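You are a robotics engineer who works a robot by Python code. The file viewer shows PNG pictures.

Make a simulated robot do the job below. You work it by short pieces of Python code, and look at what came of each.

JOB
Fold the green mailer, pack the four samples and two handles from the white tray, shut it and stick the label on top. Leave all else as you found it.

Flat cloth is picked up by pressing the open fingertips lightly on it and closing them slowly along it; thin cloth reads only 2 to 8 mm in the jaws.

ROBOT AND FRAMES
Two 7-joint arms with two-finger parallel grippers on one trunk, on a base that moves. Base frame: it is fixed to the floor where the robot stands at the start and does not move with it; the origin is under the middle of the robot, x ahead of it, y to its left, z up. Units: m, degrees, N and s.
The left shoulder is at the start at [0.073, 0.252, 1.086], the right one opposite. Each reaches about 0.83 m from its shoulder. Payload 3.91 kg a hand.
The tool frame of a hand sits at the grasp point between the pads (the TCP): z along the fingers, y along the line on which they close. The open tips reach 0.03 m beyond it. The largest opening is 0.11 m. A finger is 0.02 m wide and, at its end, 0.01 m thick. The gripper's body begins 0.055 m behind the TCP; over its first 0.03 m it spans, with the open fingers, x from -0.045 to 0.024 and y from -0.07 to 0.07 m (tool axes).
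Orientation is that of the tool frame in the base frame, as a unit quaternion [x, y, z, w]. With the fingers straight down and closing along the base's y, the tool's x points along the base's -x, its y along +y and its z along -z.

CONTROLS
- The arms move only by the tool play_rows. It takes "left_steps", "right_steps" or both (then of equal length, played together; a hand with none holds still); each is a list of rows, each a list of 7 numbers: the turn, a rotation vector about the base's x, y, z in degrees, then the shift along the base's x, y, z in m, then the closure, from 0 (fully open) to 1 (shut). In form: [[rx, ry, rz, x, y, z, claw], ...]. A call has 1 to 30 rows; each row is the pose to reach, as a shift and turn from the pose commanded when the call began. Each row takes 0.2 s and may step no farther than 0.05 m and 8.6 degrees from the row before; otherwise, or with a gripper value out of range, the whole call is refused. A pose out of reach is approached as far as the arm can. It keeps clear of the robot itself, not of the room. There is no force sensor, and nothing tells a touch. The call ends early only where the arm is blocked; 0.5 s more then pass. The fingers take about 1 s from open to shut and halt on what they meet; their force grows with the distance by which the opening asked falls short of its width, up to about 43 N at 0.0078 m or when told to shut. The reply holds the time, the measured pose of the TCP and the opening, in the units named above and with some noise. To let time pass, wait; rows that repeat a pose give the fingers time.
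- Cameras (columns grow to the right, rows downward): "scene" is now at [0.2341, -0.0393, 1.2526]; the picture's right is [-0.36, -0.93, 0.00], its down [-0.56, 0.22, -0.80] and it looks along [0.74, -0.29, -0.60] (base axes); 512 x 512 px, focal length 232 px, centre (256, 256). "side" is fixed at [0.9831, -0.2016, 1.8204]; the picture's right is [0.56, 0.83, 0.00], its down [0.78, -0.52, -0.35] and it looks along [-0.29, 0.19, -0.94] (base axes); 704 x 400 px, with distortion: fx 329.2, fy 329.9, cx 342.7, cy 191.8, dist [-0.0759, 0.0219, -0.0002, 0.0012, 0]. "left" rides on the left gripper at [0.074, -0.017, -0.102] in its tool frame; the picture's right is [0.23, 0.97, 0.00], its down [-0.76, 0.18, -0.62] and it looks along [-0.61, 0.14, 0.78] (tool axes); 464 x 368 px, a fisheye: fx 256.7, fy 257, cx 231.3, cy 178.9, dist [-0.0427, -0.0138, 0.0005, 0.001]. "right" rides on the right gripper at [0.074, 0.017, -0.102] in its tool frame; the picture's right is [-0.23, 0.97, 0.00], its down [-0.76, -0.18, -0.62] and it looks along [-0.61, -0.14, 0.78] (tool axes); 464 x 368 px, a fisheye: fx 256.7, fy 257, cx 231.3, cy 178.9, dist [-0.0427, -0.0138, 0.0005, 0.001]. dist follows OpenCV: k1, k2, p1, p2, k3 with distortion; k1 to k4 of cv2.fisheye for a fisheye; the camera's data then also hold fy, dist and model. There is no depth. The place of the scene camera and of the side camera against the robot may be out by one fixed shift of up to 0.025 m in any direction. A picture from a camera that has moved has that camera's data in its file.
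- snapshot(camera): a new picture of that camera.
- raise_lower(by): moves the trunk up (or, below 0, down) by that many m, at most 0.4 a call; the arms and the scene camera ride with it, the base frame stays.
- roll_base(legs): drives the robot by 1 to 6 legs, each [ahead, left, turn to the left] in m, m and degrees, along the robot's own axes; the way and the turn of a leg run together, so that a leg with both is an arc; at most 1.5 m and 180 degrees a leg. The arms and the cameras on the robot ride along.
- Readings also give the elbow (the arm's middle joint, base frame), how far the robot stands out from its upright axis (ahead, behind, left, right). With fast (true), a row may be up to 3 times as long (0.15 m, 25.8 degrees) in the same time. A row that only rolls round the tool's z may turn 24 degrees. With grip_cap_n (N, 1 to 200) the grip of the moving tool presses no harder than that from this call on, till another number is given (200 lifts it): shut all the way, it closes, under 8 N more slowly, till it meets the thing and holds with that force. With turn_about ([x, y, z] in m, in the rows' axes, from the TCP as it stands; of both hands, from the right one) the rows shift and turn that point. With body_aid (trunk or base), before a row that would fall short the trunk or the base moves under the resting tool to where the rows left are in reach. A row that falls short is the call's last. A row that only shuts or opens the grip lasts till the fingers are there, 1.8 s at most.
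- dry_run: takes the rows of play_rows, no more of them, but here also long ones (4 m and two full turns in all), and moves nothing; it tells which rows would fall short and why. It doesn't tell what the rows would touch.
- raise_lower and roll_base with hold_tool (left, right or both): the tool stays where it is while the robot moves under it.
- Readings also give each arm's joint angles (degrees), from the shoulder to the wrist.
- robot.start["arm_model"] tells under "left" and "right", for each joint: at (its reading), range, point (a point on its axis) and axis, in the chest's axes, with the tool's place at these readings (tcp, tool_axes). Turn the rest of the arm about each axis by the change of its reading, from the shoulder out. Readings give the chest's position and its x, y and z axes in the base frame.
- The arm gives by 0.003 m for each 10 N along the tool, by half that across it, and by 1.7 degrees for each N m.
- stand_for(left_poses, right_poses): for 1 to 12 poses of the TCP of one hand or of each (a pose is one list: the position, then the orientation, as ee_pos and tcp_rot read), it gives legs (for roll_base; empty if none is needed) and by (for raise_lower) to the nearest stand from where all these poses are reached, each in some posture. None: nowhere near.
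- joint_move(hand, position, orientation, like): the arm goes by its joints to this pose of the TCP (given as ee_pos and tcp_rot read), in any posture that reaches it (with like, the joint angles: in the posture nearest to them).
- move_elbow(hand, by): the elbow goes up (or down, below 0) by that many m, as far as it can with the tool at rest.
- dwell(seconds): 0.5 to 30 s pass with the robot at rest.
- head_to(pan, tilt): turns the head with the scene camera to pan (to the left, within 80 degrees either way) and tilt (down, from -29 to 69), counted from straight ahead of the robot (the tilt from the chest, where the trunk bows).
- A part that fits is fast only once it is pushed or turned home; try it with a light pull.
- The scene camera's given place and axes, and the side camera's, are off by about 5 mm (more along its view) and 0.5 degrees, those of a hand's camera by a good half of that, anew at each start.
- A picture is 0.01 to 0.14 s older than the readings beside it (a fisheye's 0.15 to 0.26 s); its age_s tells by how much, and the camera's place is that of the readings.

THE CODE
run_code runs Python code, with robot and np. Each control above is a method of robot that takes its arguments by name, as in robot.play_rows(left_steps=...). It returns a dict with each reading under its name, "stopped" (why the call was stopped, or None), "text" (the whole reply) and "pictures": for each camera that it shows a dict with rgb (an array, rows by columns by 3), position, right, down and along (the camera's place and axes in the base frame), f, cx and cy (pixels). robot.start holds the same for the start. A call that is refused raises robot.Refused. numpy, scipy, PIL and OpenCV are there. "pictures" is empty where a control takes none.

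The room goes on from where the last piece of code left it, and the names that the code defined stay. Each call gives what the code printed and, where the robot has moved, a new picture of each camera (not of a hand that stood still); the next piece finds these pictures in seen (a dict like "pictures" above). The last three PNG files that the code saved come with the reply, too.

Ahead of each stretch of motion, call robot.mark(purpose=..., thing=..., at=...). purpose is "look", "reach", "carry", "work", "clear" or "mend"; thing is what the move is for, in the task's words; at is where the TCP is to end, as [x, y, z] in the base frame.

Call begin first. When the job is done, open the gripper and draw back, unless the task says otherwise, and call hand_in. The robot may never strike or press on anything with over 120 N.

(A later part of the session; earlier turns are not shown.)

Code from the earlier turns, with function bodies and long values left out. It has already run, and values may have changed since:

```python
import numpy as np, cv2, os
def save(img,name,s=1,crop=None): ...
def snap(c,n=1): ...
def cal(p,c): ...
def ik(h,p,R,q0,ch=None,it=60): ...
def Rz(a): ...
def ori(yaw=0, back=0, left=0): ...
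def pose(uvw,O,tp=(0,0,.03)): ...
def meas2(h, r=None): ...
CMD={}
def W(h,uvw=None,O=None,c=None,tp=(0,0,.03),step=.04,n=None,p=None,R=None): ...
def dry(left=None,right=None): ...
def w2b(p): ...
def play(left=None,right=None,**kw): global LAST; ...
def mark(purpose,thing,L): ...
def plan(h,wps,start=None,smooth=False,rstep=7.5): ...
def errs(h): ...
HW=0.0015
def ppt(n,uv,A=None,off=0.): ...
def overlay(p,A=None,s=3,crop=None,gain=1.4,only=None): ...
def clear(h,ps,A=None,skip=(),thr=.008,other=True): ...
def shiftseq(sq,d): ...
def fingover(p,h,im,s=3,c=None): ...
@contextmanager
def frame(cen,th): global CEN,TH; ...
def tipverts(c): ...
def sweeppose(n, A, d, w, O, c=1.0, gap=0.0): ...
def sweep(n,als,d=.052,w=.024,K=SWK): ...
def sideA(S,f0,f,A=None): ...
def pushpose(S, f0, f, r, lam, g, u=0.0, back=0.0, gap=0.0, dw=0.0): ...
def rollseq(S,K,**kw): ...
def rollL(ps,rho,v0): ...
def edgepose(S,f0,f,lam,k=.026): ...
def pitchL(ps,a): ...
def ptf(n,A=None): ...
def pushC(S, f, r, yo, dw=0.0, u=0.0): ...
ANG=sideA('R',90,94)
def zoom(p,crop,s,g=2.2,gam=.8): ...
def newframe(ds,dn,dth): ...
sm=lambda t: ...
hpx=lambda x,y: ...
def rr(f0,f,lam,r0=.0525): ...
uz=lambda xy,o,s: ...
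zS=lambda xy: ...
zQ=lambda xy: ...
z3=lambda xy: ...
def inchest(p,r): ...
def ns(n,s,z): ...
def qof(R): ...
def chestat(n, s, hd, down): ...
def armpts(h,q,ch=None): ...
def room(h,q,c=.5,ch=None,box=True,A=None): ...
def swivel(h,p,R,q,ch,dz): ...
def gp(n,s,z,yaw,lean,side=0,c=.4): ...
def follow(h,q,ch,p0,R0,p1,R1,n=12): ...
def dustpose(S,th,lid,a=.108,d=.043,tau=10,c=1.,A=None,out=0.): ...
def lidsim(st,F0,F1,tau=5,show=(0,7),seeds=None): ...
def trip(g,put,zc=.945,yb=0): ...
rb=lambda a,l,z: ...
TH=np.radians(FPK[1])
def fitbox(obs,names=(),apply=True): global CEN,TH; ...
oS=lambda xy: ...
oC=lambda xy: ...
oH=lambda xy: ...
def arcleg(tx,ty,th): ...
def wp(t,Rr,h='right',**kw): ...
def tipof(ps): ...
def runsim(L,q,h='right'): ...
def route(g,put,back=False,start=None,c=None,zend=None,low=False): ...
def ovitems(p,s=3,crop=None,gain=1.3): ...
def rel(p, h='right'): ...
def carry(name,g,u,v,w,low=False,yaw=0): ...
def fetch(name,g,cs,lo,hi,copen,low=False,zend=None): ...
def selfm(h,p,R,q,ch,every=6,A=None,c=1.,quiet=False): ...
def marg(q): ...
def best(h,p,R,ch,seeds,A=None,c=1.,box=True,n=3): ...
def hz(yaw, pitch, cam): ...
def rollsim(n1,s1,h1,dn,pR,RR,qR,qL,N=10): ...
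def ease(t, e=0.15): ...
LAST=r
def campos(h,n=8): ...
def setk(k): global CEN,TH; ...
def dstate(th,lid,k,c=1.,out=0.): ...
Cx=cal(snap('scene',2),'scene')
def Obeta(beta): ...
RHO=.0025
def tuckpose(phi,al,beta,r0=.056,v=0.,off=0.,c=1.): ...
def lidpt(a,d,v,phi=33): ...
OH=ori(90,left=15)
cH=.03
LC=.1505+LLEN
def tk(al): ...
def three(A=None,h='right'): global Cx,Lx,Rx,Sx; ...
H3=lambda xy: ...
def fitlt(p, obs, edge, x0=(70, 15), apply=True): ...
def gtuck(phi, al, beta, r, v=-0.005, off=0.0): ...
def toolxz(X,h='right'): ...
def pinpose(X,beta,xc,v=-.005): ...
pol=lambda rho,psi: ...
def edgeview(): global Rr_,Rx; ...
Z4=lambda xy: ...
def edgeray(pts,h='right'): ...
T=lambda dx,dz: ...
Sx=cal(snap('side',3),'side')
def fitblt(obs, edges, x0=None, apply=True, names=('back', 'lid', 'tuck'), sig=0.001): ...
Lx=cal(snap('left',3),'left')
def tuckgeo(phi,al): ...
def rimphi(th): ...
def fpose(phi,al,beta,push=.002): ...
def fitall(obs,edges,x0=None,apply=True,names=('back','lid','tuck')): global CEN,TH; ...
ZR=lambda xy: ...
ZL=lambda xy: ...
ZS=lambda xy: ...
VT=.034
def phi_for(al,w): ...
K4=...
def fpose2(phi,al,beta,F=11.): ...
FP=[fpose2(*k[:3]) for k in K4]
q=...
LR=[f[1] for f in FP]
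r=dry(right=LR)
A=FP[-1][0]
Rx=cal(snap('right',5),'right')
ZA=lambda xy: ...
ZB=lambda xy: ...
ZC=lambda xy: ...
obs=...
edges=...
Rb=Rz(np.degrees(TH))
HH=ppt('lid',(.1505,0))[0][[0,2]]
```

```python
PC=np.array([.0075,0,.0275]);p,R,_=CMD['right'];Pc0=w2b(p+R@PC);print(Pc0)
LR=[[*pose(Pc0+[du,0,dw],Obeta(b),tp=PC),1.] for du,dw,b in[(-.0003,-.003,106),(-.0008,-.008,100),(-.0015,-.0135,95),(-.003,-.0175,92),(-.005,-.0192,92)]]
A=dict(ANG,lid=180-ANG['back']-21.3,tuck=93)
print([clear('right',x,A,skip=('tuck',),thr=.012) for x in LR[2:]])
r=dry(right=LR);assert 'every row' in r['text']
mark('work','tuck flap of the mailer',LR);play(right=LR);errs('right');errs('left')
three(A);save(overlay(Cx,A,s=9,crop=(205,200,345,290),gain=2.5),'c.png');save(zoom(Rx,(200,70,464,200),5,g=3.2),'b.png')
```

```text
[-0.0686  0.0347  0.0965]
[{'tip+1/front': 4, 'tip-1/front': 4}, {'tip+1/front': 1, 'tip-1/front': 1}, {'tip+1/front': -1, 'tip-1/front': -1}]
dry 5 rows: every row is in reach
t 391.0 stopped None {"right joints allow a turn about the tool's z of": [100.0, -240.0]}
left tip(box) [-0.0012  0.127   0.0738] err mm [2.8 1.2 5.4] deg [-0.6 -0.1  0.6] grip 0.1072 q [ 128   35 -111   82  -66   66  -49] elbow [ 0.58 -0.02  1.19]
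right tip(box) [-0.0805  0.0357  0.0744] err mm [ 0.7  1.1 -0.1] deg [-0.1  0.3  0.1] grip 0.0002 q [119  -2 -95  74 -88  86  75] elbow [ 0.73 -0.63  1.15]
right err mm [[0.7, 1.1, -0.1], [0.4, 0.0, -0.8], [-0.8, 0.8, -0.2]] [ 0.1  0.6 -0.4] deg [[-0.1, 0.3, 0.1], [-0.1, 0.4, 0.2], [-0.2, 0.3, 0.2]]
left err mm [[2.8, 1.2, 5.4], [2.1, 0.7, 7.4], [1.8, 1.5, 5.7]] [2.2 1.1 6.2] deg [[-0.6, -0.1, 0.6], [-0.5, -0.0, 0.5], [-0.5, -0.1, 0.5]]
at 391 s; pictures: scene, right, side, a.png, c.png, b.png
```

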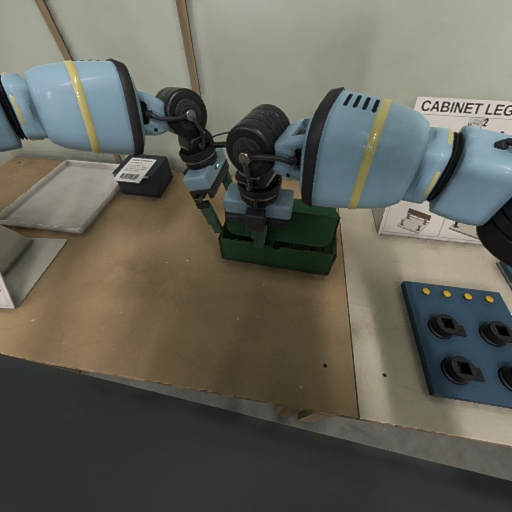

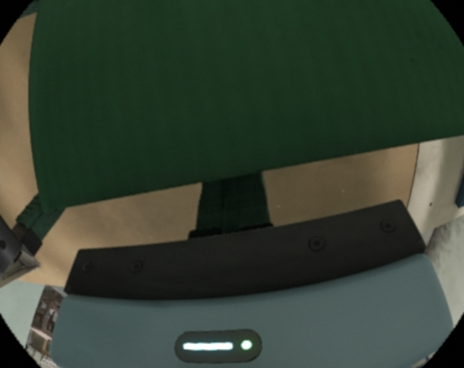

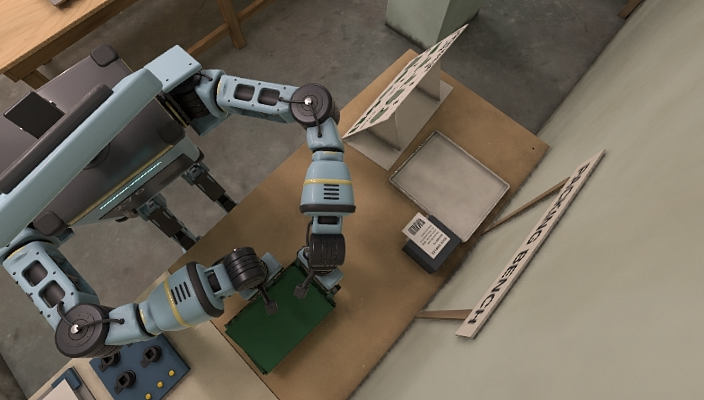

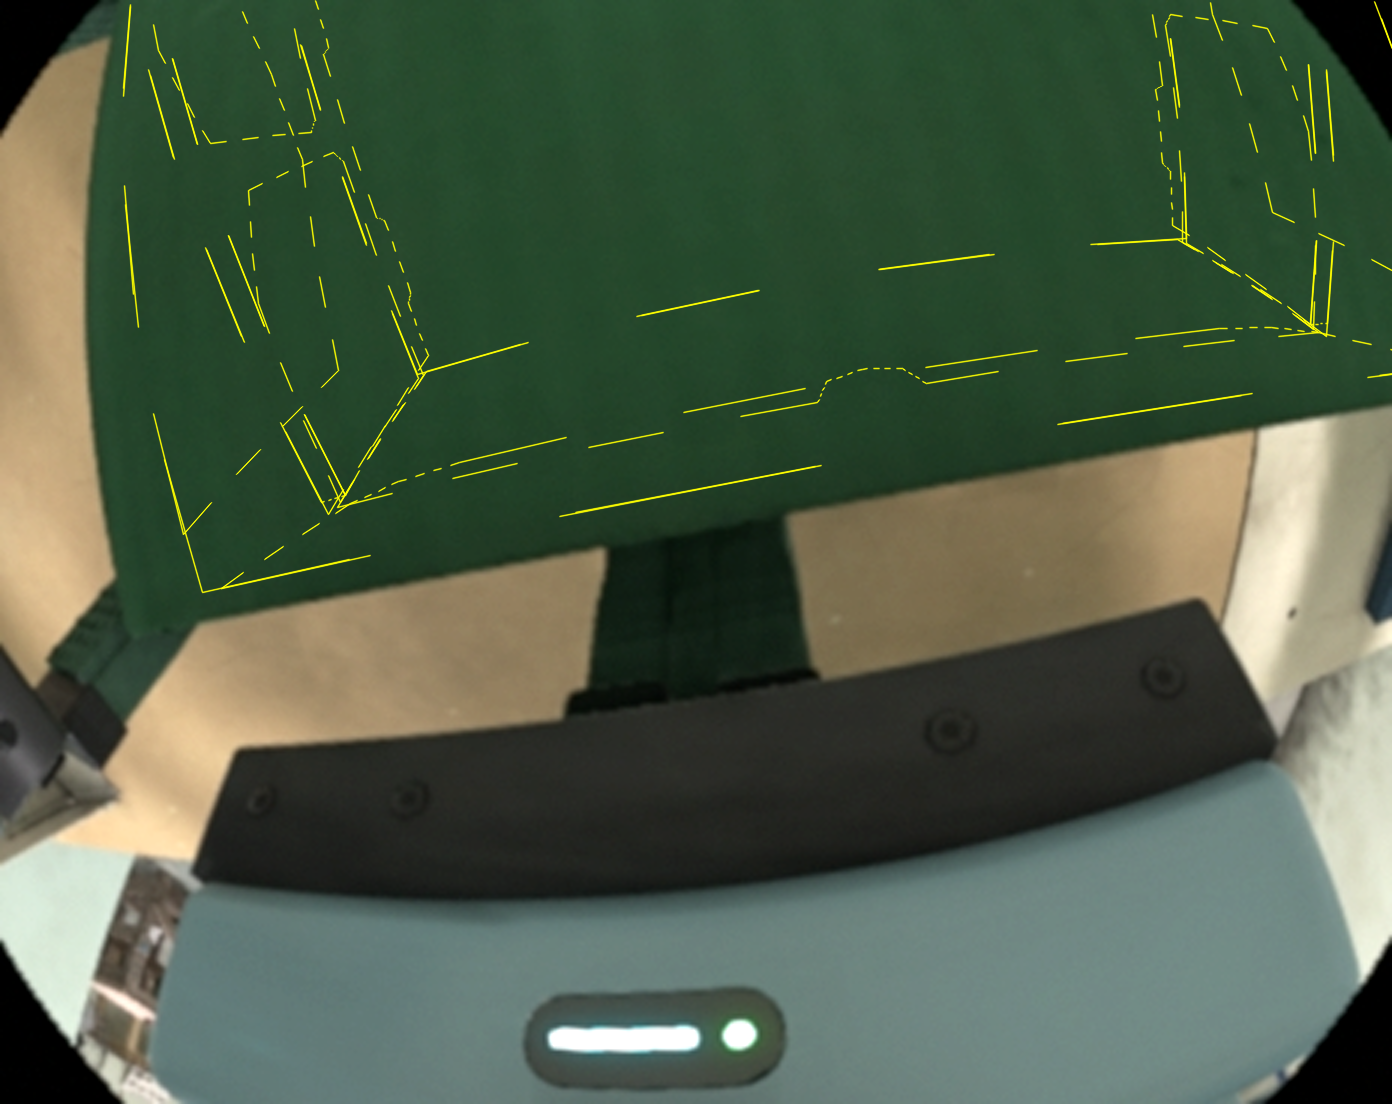

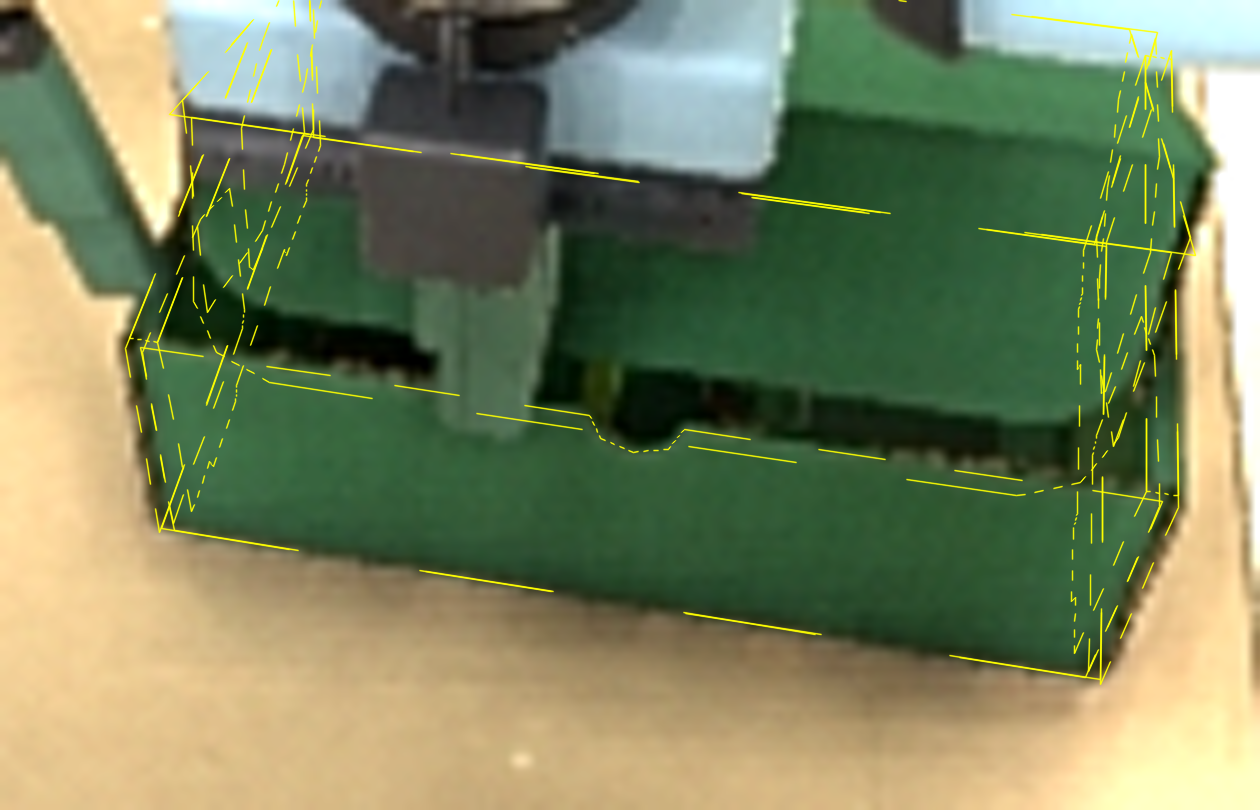

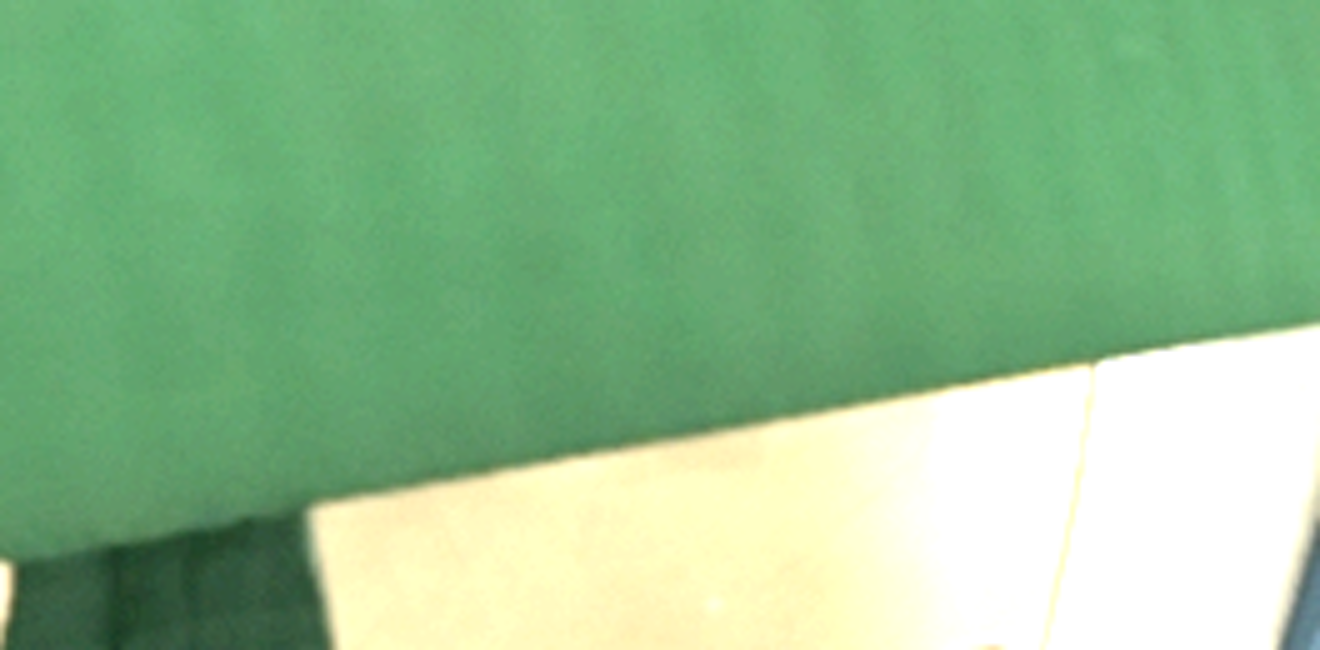

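```python
ANG['lid']=180-ANG['back']-28.2;ANG['tuck']=99.5
def lidpress(phi,a,v,O,over=0.,c=1.):
    # shut fingertips touching the lid's outer face at distance a from the hinge
    f=np.radians(phi);n=np.array([np.sin(f),0,np.cos(f)]);X=np.array([HH[0]-a*np.cos(f),v,HH[1]+a*np.sin(f)])+.00125*n
    g=.055*(1-c);cs=np.array([[sx*.0075,sy*(.0075+g),.0275] for sx in(1,-1) for sy in(1,-1)]);d=(cs@O.T)@n;k=np.argmin(d)
    return [*pose(X+(RHO-over)*n,O,tp=cs[k]),c]
OP=ori(90,left=24)
a0=lidpress(28.2,.118,.098,OP,over=-.014)
wps=[W('left',(-.003,.131,.086),OH,c=cH,n=2),W('left',(-.004,.142,.122),ori(90,left=20),c=.6,n=3),W('left',(-.002,.122,.146),OP,c=1.,n=2),W('left',p=a0[0],R=a0[1],c=1.,n=1)]
LL=plan('left',wps,smooth=1)
PH=[(28.2,-.003),(26,0),(23,0),(20,0),(17,0),(14.5,0)]
LL+=[lidpress(f,.118,.098,OP,over=o) for f,o in PH]
pr=[CMD['right'][0]+[0,0,-.006],CMD['right'][1],1.]
q=np.array(LAST['left_joint angles'])
for i,x in enumerate(LL):
    j=i-(len(LL)-len(PH));A=dict(ANG) if j<0 else dict(ANG,lid=180-ANG['back']-PH[j][0],tuck=99.5-(28.2-PH[j][0])*.4)
    q,e=ik('left',x[0],x[1],q);print(w2b(tipof(x)).round(3),'%.2f'%x[2],q.round(0),'%.3f'%e,{k:v for k,v in room('left',q,x[2],A=A).items() if v<.08},clear('left',x,A,thr=.008))
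print(clear('left',LL[7],thr=.025))
```

```text
[-0.004  0.129  0.077] 0.03 [ 129.   35. -112.   83.  -66.   67.  -49.] 0.000 {} {'tip-1/lid': 7, 'tip+1/efL': 7, 'tip-1/ebL': 5, 'tip+1/outL': 3, 'tip-1/outL': 3, 'tip+1/spL': 3, 'tip-1/spL': 3, 'tip+1/inL': 5, 'tip-1/inL': 5, 'tip+1/dustL': 8, 'tip-1/dustL': 6}
[-0.003  0.132  0.087] 0.03 [ 129.   35. -111.   83.  -66.   68.  -49.] 0.000 {} {}
[-0.003  0.135  0.098] 0.22 [ 130.   36. -110.   83.  -65.   68.  -50.] 0.000 {} {}
[-0.004  0.138  0.11 ] 0.41 [ 130.   38. -109.   83.  -63.   69.  -51.] 0.000 {} {}
[-0.004  0.139  0.122] 0.60 [ 131.   39. -108.   83.  -62.   70.  -52.] 0.000 {} {}
[-0.003  0.132  0.134] 0.80 [ 131.   39. -107.   82.  -60.   70.  -52.] 0.000 {} {}
[-0.002  0.116  0.143] 1.00 [ 131.   38. -106.   82.  -59.   69.  -52.] 0.000 {} {}
[-0.001  0.09   0.146] 1.00 [ 131.   34. -106.   81.  -59.   68.  -49.] 0.000 {} {}
[-0.006  0.09   0.136] 1.00 [ 131.   35. -106.   83.  -60.   67.  -49.] 0.000 {} {'tip+1/lid': 2, 'tip-1/lid': 6, 'rail/other body': 9}
[-0.01   0.09   0.129] 1.00 [ 130.   36. -107.   84.  -60.   66.  -48.] 0.000 {} {'tip+1/lid': -1, 'tip-1/lid': 3, 'rail/other body': 6}
[-0.012  0.09   0.124] 1.00 [ 130.   36. -107.   85.  -61.   65.  -48.] 0.000 {} {'tip+1/lid': -1, 'tip-1/lid': 3, 'rail/other body': 7}
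[-0.015  0.09   0.118] 1.00 [ 129.   36. -107.   86.  -61.   65.  -48.] 0.000 {} {'tip+1/lid': -1, 'tip-1/lid': 2, 'rail/other body': 7, 'body/other body': 9}
[-0.017  0.09   0.112] 1.00 [ 129.   37. -107.   87.  -61.   64.  -47.] 0.000 {} {'tip+1/lid': -1, 'tip-1/lid': 2, 'rail/other body': 7, 'body/other body': 8}
[-0.019  0.09   0.107] 1.00 [ 129.   37. -108.   87.  -62.   63.  -47.] 0.000 {} {'tip+1/lid': -1, 'tip-1/lid': 1, 'rail/other body': 8, 'body/other body': 9}
{'tip+1/lid': 12, 'tip-1/lid': 17, 'tip+1/dustL': 17, 'tip-1/dustL': 21, 'rail/other body': 18, 'rail/other flange': 29, 'rail/other drum': 28, 'body/other drum': 23, 'flange/other drum': 24}
at 391 s; pictures: none, as the robot has not moved
```

```python
OP=ori(90,left=33);AP=.106;VP=.10
a0=lidpress(28.2,AP,VP,OP,over=-.013)
wps=[W('left',(-.003,.131,.086),OH,c=cH,n=2),W('left',(.0,.142,.118),ori(90,left=25),c=.6,n=3),W('left',(.006,.122,.14),OP,c=1.,n=2),W('left',p=a0[0],R=a0[1],c=1.,n=1)]
LL=plan('left',wps,smooth=1)
LL+=[lidpress(f,AP,VP,OP,over=o) for f,o in PH]
q=np.array(LAST['left_joint angles'])
for i,x in enumerate(LL):
    j=i-(len(LL)-len(PH));A=dict(ANG) if j<0 else dict(ANG,lid=180-ANG['back']-PH[j][0],tuck=99.5-(28.2-PH[j][0])*.4)
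    q,e=ik('left',x[0],x[1],q);print(w2b(tipof(x)).round(3),'%.2f'%x[2],q.round(0),'%.3f'%e,{k:v for k,v in room('left',q,x[2],A=A).items() if v<.08},{k:v for k,v in clear('left',x,A,thr=.02).items() if 'other' in k or (v<8 and i>1)})
LR=[pr]*(len(LL)+1);LL=[list(CMD['left'])]+LL
r=dry(LL,LR)
```

```text
[-0.004  0.129  0.077] 0.03 [ 129.   35. -112.   83.  -66.   67.  -49.] 0.000 {} {'cam/other cam': 22}
[-0.003  0.132  0.086] 0.03 [ 129.   35. -111.   83.  -66.   68.  -49.] 0.000 {} {'cam/other cam': 25}
[-0.002  0.135  0.097] 0.22 [ 129.   37. -110.   82.  -64.   68.  -51.] 0.000 {} {}
[-0.001  0.138  0.107] 0.41 [ 129.   39. -108.   82.  -61.   68.  -53.] 0.000 {} {}
[0.    0.139 0.118] 0.60 [ 128.   40. -106.   82.  -59.   68.  -56.] 0.000 {} {}
[0.003 0.132 0.129] 0.80 [ 127.   41. -104.   81.  -56.   67.  -57.] 0.000 {} {}
[0.006 0.117 0.138] 1.00 [ 126.   40. -102.   80.  -54.   66.  -58.] 0.000 {} {}
[0.009 0.092 0.14 ] 1.00 [ 126.   37. -102.   79.  -54.   65.  -56.] 0.000 {} {'rail/other body': 24}
[0.004 0.092 0.131] 1.00 [ 126.   38. -103.   80.  -54.   64.  -56.] 0.000 {} {'tip+1/lid': 2, 'tip-1/lid': 6, 'rail/other body': 21}
[0.001 0.092 0.125] 1.00 [ 125.   39. -103.   82.  -55.   63.  -56.] 0.000 {} {'tip+1/lid': 0, 'tip-1/lid': 3, 'tip+1/dustL': 7, 'rail/other body': 22}
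[-0.001  0.092  0.12 ] 1.00 [ 125.   39. -103.   82.  -55.   62.  -56.] 0.000 {} {'tip+1/lid': -1, 'tip-1/lid': 3, 'tip+1/dustL': 7, 'rail/other body': 21}
[-0.004  0.092  0.115] 1.00 [ 125.   39. -104.   83.  -56.   62.  -56.] 0.000 {} {'tip+1/lid': -1, 'tip-1/lid': 3, 'tip+1/dustL': 7, 'rail/other body': 22}
[-0.006  0.092  0.11 ] 1.00 [ 124.   39. -104.   84.  -56.   61.  -55.] 0.000 {} {'tip+1/lid': -1, 'tip-1/lid': 2, 'tip+1/dustL': 7, 'rail/other body': 22}
[-0.007  0.092  0.106] 1.00 [ 124.   40. -104.   84.  -56.   60.  -55.] 0.000 {} {'tip+1/lid': 0, 'tip-1/lid': 2, 'tip+1/dustL': 7, 'rail/other rail': 24, 'rail/other body': 21}
dry 15 rows: every row is in reach
at 391 s; pictures: scene, side
```

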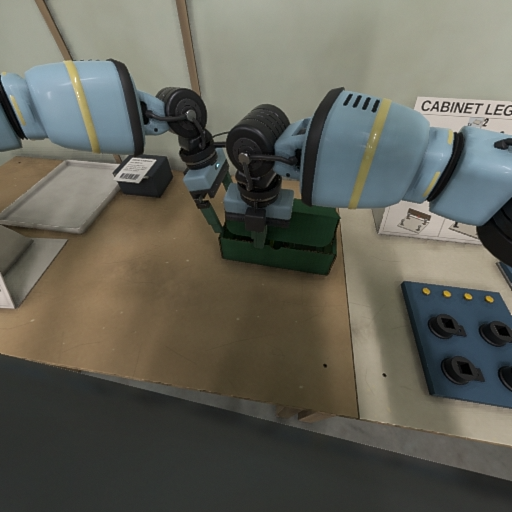

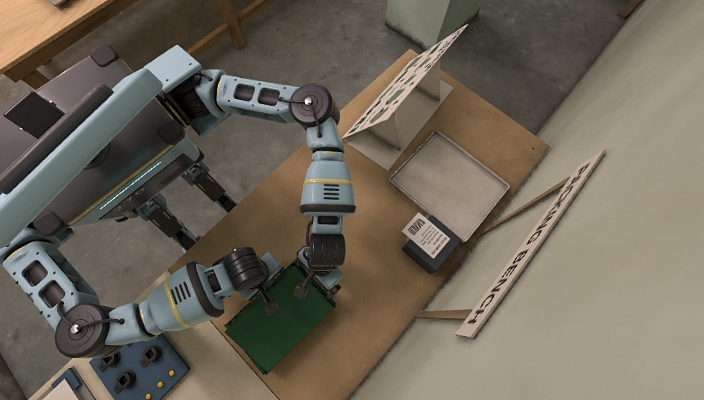

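```python
mark('work','front wall of the mailer, to hold it',[pr]);play(right=[[CMD['right'][0]+[0,0,-.004],pr[1],1.],pr]);errs('right')
Cx=cal(snap('scene',3),'scene');save(overlay(Cx,None,s=9,crop=(205,200,345,290),gain=2.5),'c.png')
```

```text
t 391.7 stopped None {"right joints allow a turn about the tool's z of": [100.0, -240.0]}
left tip(box) [-0.0012  0.127   0.0738] err mm [2.8 1.2 5.4] deg [-0.6 -0.1  0.6] grip 0.1072 q [ 128   35 -111   82  -66   66  -49] elbow [ 0.58 -0.02  1.19]
right tip(box) [-0.0804  0.0357  0.0741] err mm [0.3 0.9 5.6] deg [ 0.  -0.4 -0. ] grip 0.0002 q [119  -2 -95  75 -88  85  76] elbow [ 0.73 -0.64  1.15]
right err mm [[0.3, 0.9, 5.6], [0.2, -0.4, 5.7], [0.0, 0.2, 6.2]] [0.2 0.3 5.8] deg [[0.0, -0.4, -0.0], [0.1, -0.3, 0.1], [0.0, -0.5, -0.0]]
at 392 s; pictures: scene, side, c.png
```

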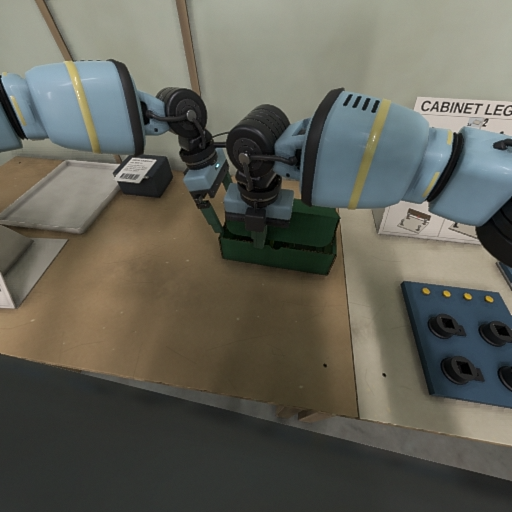

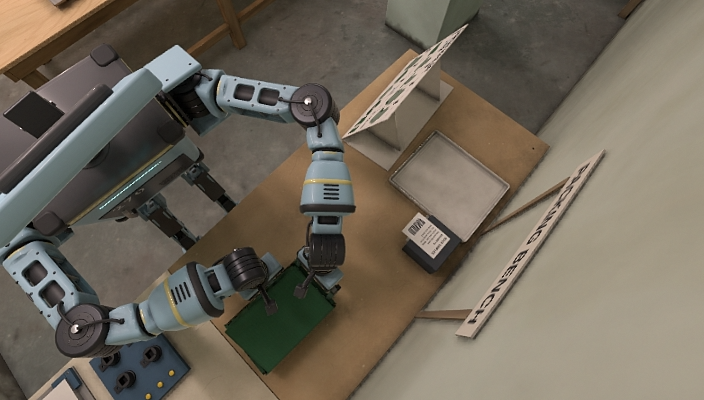

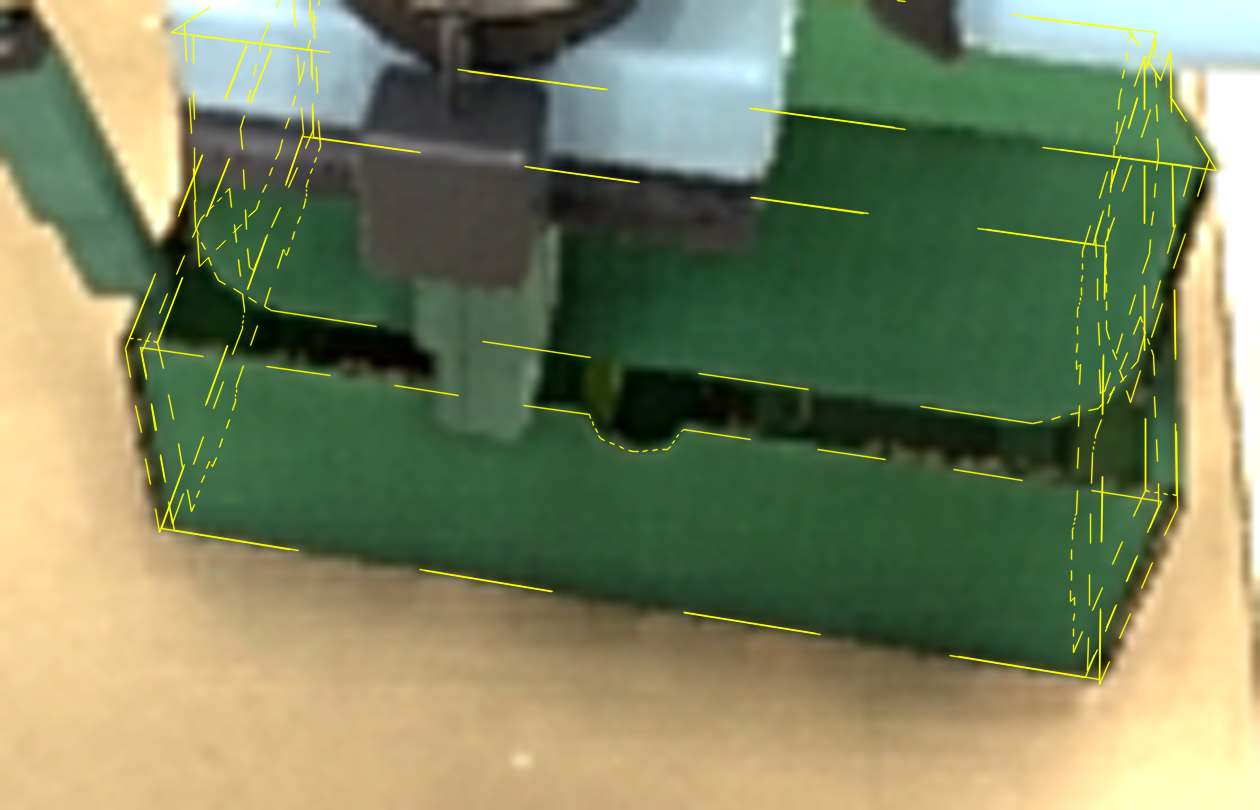

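```python
LL=LL[1:]
mark('work','lid of the mailer',LL);play(left=LL);errs('left');errs('right')
A=dict(ANG,lid=180-ANG['back']-14.5,tuck=94);three(A);save(overlay(Cx,A,s=9,crop=(205,190,345,290),gain=2.5),'c.png')
```

```text
t 394.9 stopped None {"left joints allow a turn about the tool's z of": [120.0, -250.0]}
left tip(box) [-0.0065  0.0936  0.106 ] err mm [0.6 1.3 0.4] deg [-0.1  0.1 -0.1] grip 0.0001 q [ 122   40 -102   84  -57   61  -55] elbow [0.56 0.01 1.17]
right tip(box) [-0.0805  0.0358  0.0741] err mm [0.3 1.  5.6] deg [ 0.  -0.3  0.1] grip 0.0002 q [118  -2 -95  75 -88  85  76] elbow [ 0.73 -0.64  1.16]
left err mm [[0.6, 1.3, 0.4], [0.0, 0.2, 0.9], [-0.2, 1.1, 1.3]] [0.2 0.9 0.9] deg [[-0.1, 0.1, -0.1], [0.1, -0.0, -0.0], [-0.1, -0.0, 0.0]]
right err mm [[0.3, 1.0, 5.6], [-0.1, -0.6, 5.9], [-0.6, 1.3, 6.2]] [-0.1  0.6  5.9] deg [[0.0, -0.3, 0.1], [0.1, -0.3, 0.0], [0.1, -0.3, 0.1]]
at 395 s; pictures: scene, left, side, a.png, b.png, c.png
```

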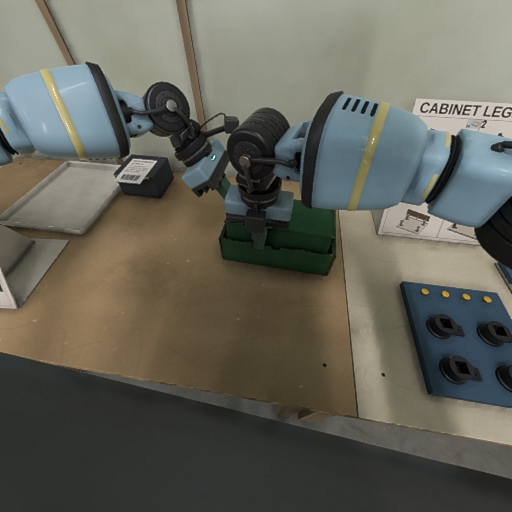

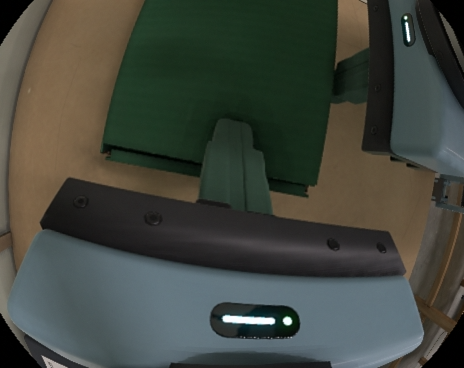

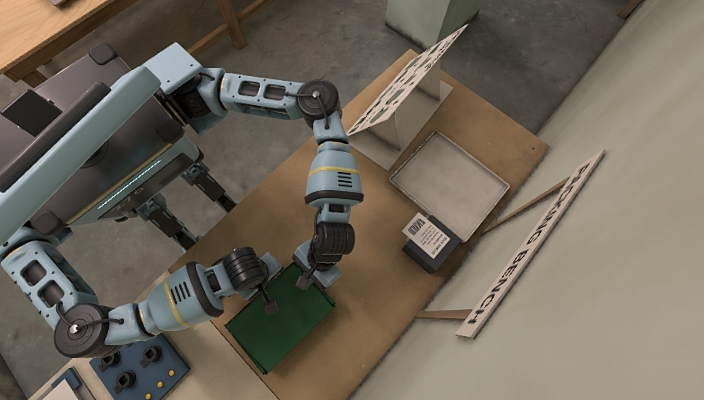

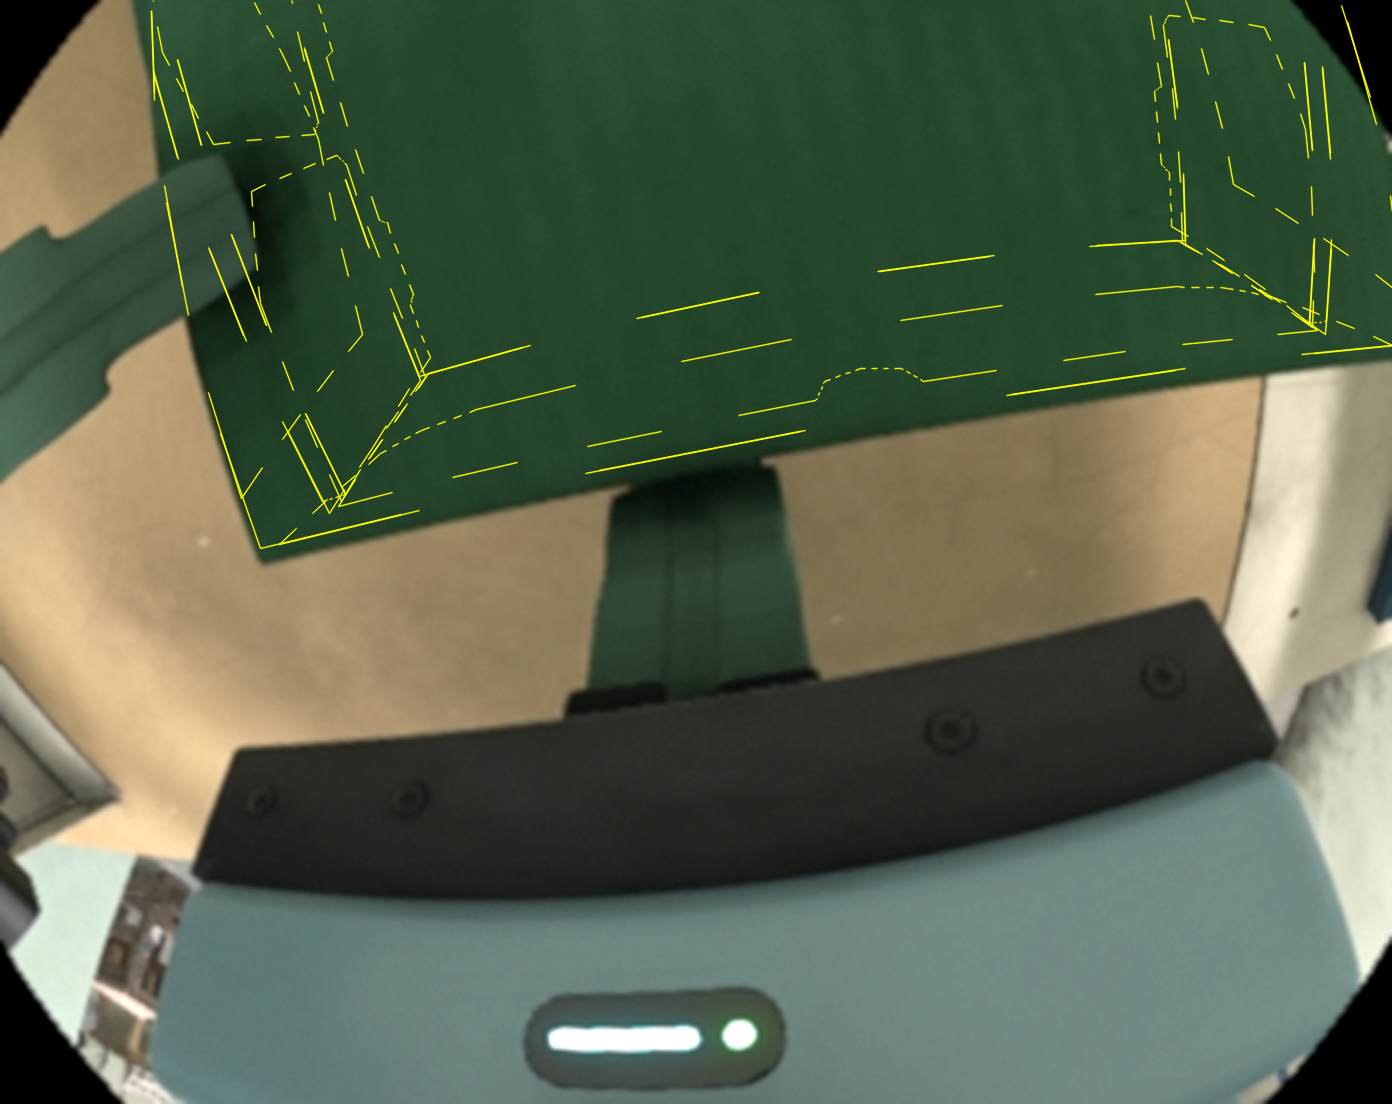

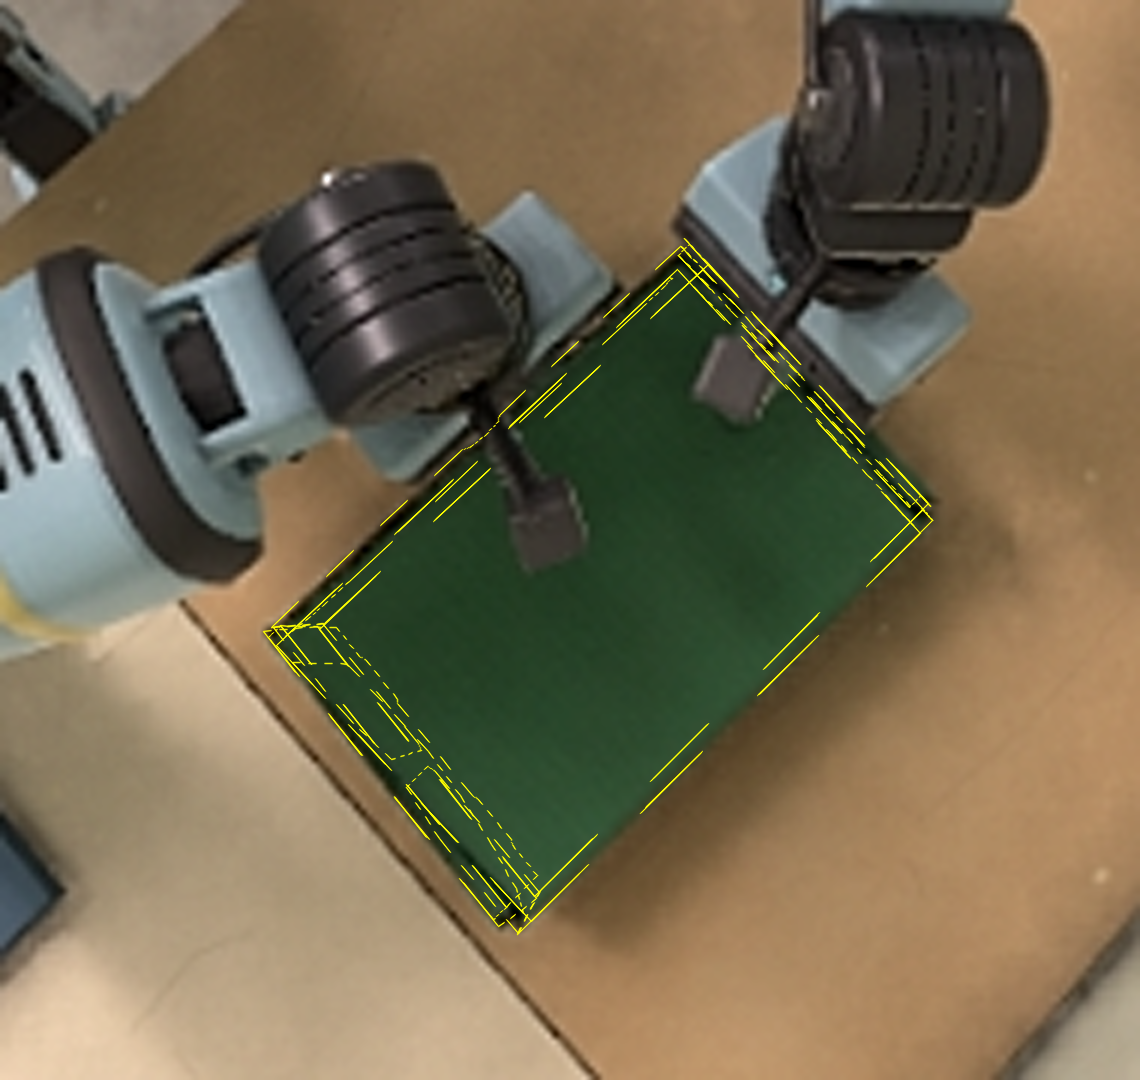

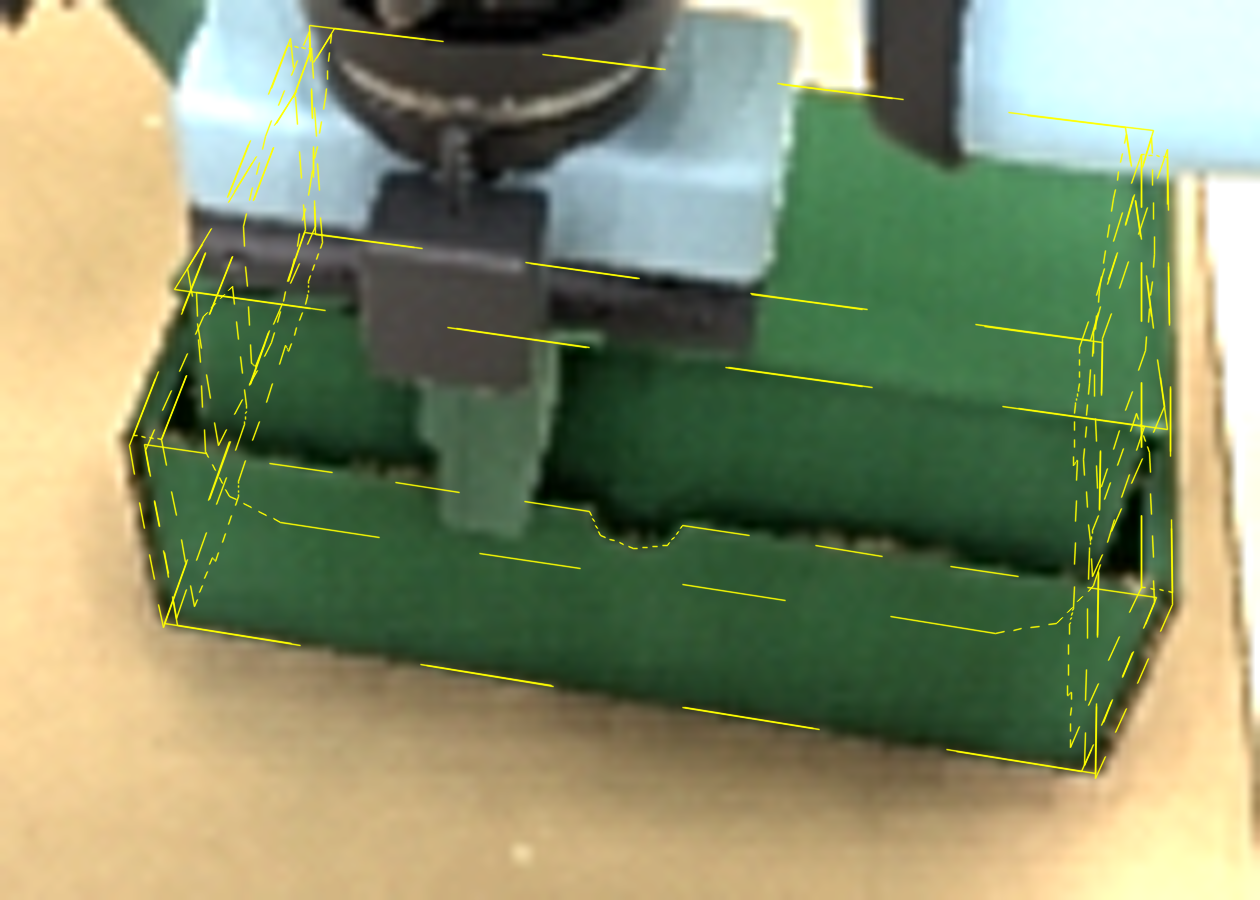

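```python
print(w2b(tipof(CMD['right'])))
O92=Obeta(92);LR=plan('right',[W('right',(-.0815,.0347,.0775),O92,n=1),W('right',(-.0925,.0347,.0785),O92,n=1),W('right',(-.0935,.0347,.066),O92,n=1),W('right',(-.0905,.0347,.063),O92,n=1)])
LL=[list(CMD['left'])]*2+[lidpress(f,AP,VP,OP) for f in(12.5,9.5,6.5,3.5,1,-1)]
A=dict(ANG,lid=180-ANG['back'],tuck=84)
print(clear('left',LL[-1],A,thr=.012,other=LR[-1]))
r=dry(LL,LR);assert 'every row' in r['text']
mark('work','lid of the mailer',LL);play(LL,LR);errs('left');errs('right')
three(A);save(overlay(Cx,A,s=9,crop=(205,180,345,290),gain=2.5),'c.png')
```

```text
[-0.081   0.0347  0.0686]
{'tip+1/lid': -2, 'tip-1/lid': -2, 'tip+1/spL': 10, 'tip-1/spL': 10, 'tip+1/inL': 10, 'tip-1/inL': 10, 'tip+1/dustL': 7, 'tip-1/dustL': 7}
dry 8 rows: every row is in reach
t 397.0 stopped None {"left joints allow a turn about the tool's z of": [120.0, -250.0], "right joints allow a turn about the tool's z of": [90.0, -250.0]}
left tip(box) [-0.0252  0.0916  0.0786] err mm [ 1.1 -0.7  1.3] deg [-0.  -0.3  0.1] grip 0.0001 q [ 123   42 -106   90  -58   56  -54] elbow [0.56 0.02 1.16]
right tip(box) [-0.0923  0.0377  0.0623] err mm [-1.7  3.1 -0.7] deg [-0.   0.2  0.1] grip 0.0002 q [118  -1 -96  78 -89  84  78] elbow [ 0.73 -0.64  1.15]
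left err mm [[1.1, -0.7, 1.3], [1.4, 1.0, 1.4], [2.0, -0.3, 1.4]] [ 1.5 -0.   1.4] deg [[-0.0, -0.3, 0.1], [-0.0, -0.4, 0.1], [-0.1, -0.3, 0.0]]
right err mm [[-1.7, 3.1, -0.7], [-2.5, 0.2, -0.4], [-1.2, 0.3, -0.1]] [-1.8  1.2 -0.4] deg [[-0.0, 0.2, 0.1], [0.0, 0.2, 0.2], [-0.0, 0.1, 0.2]]
at 397 s; pictures: scene, right, left, side, a.png, b.png, c.png
```

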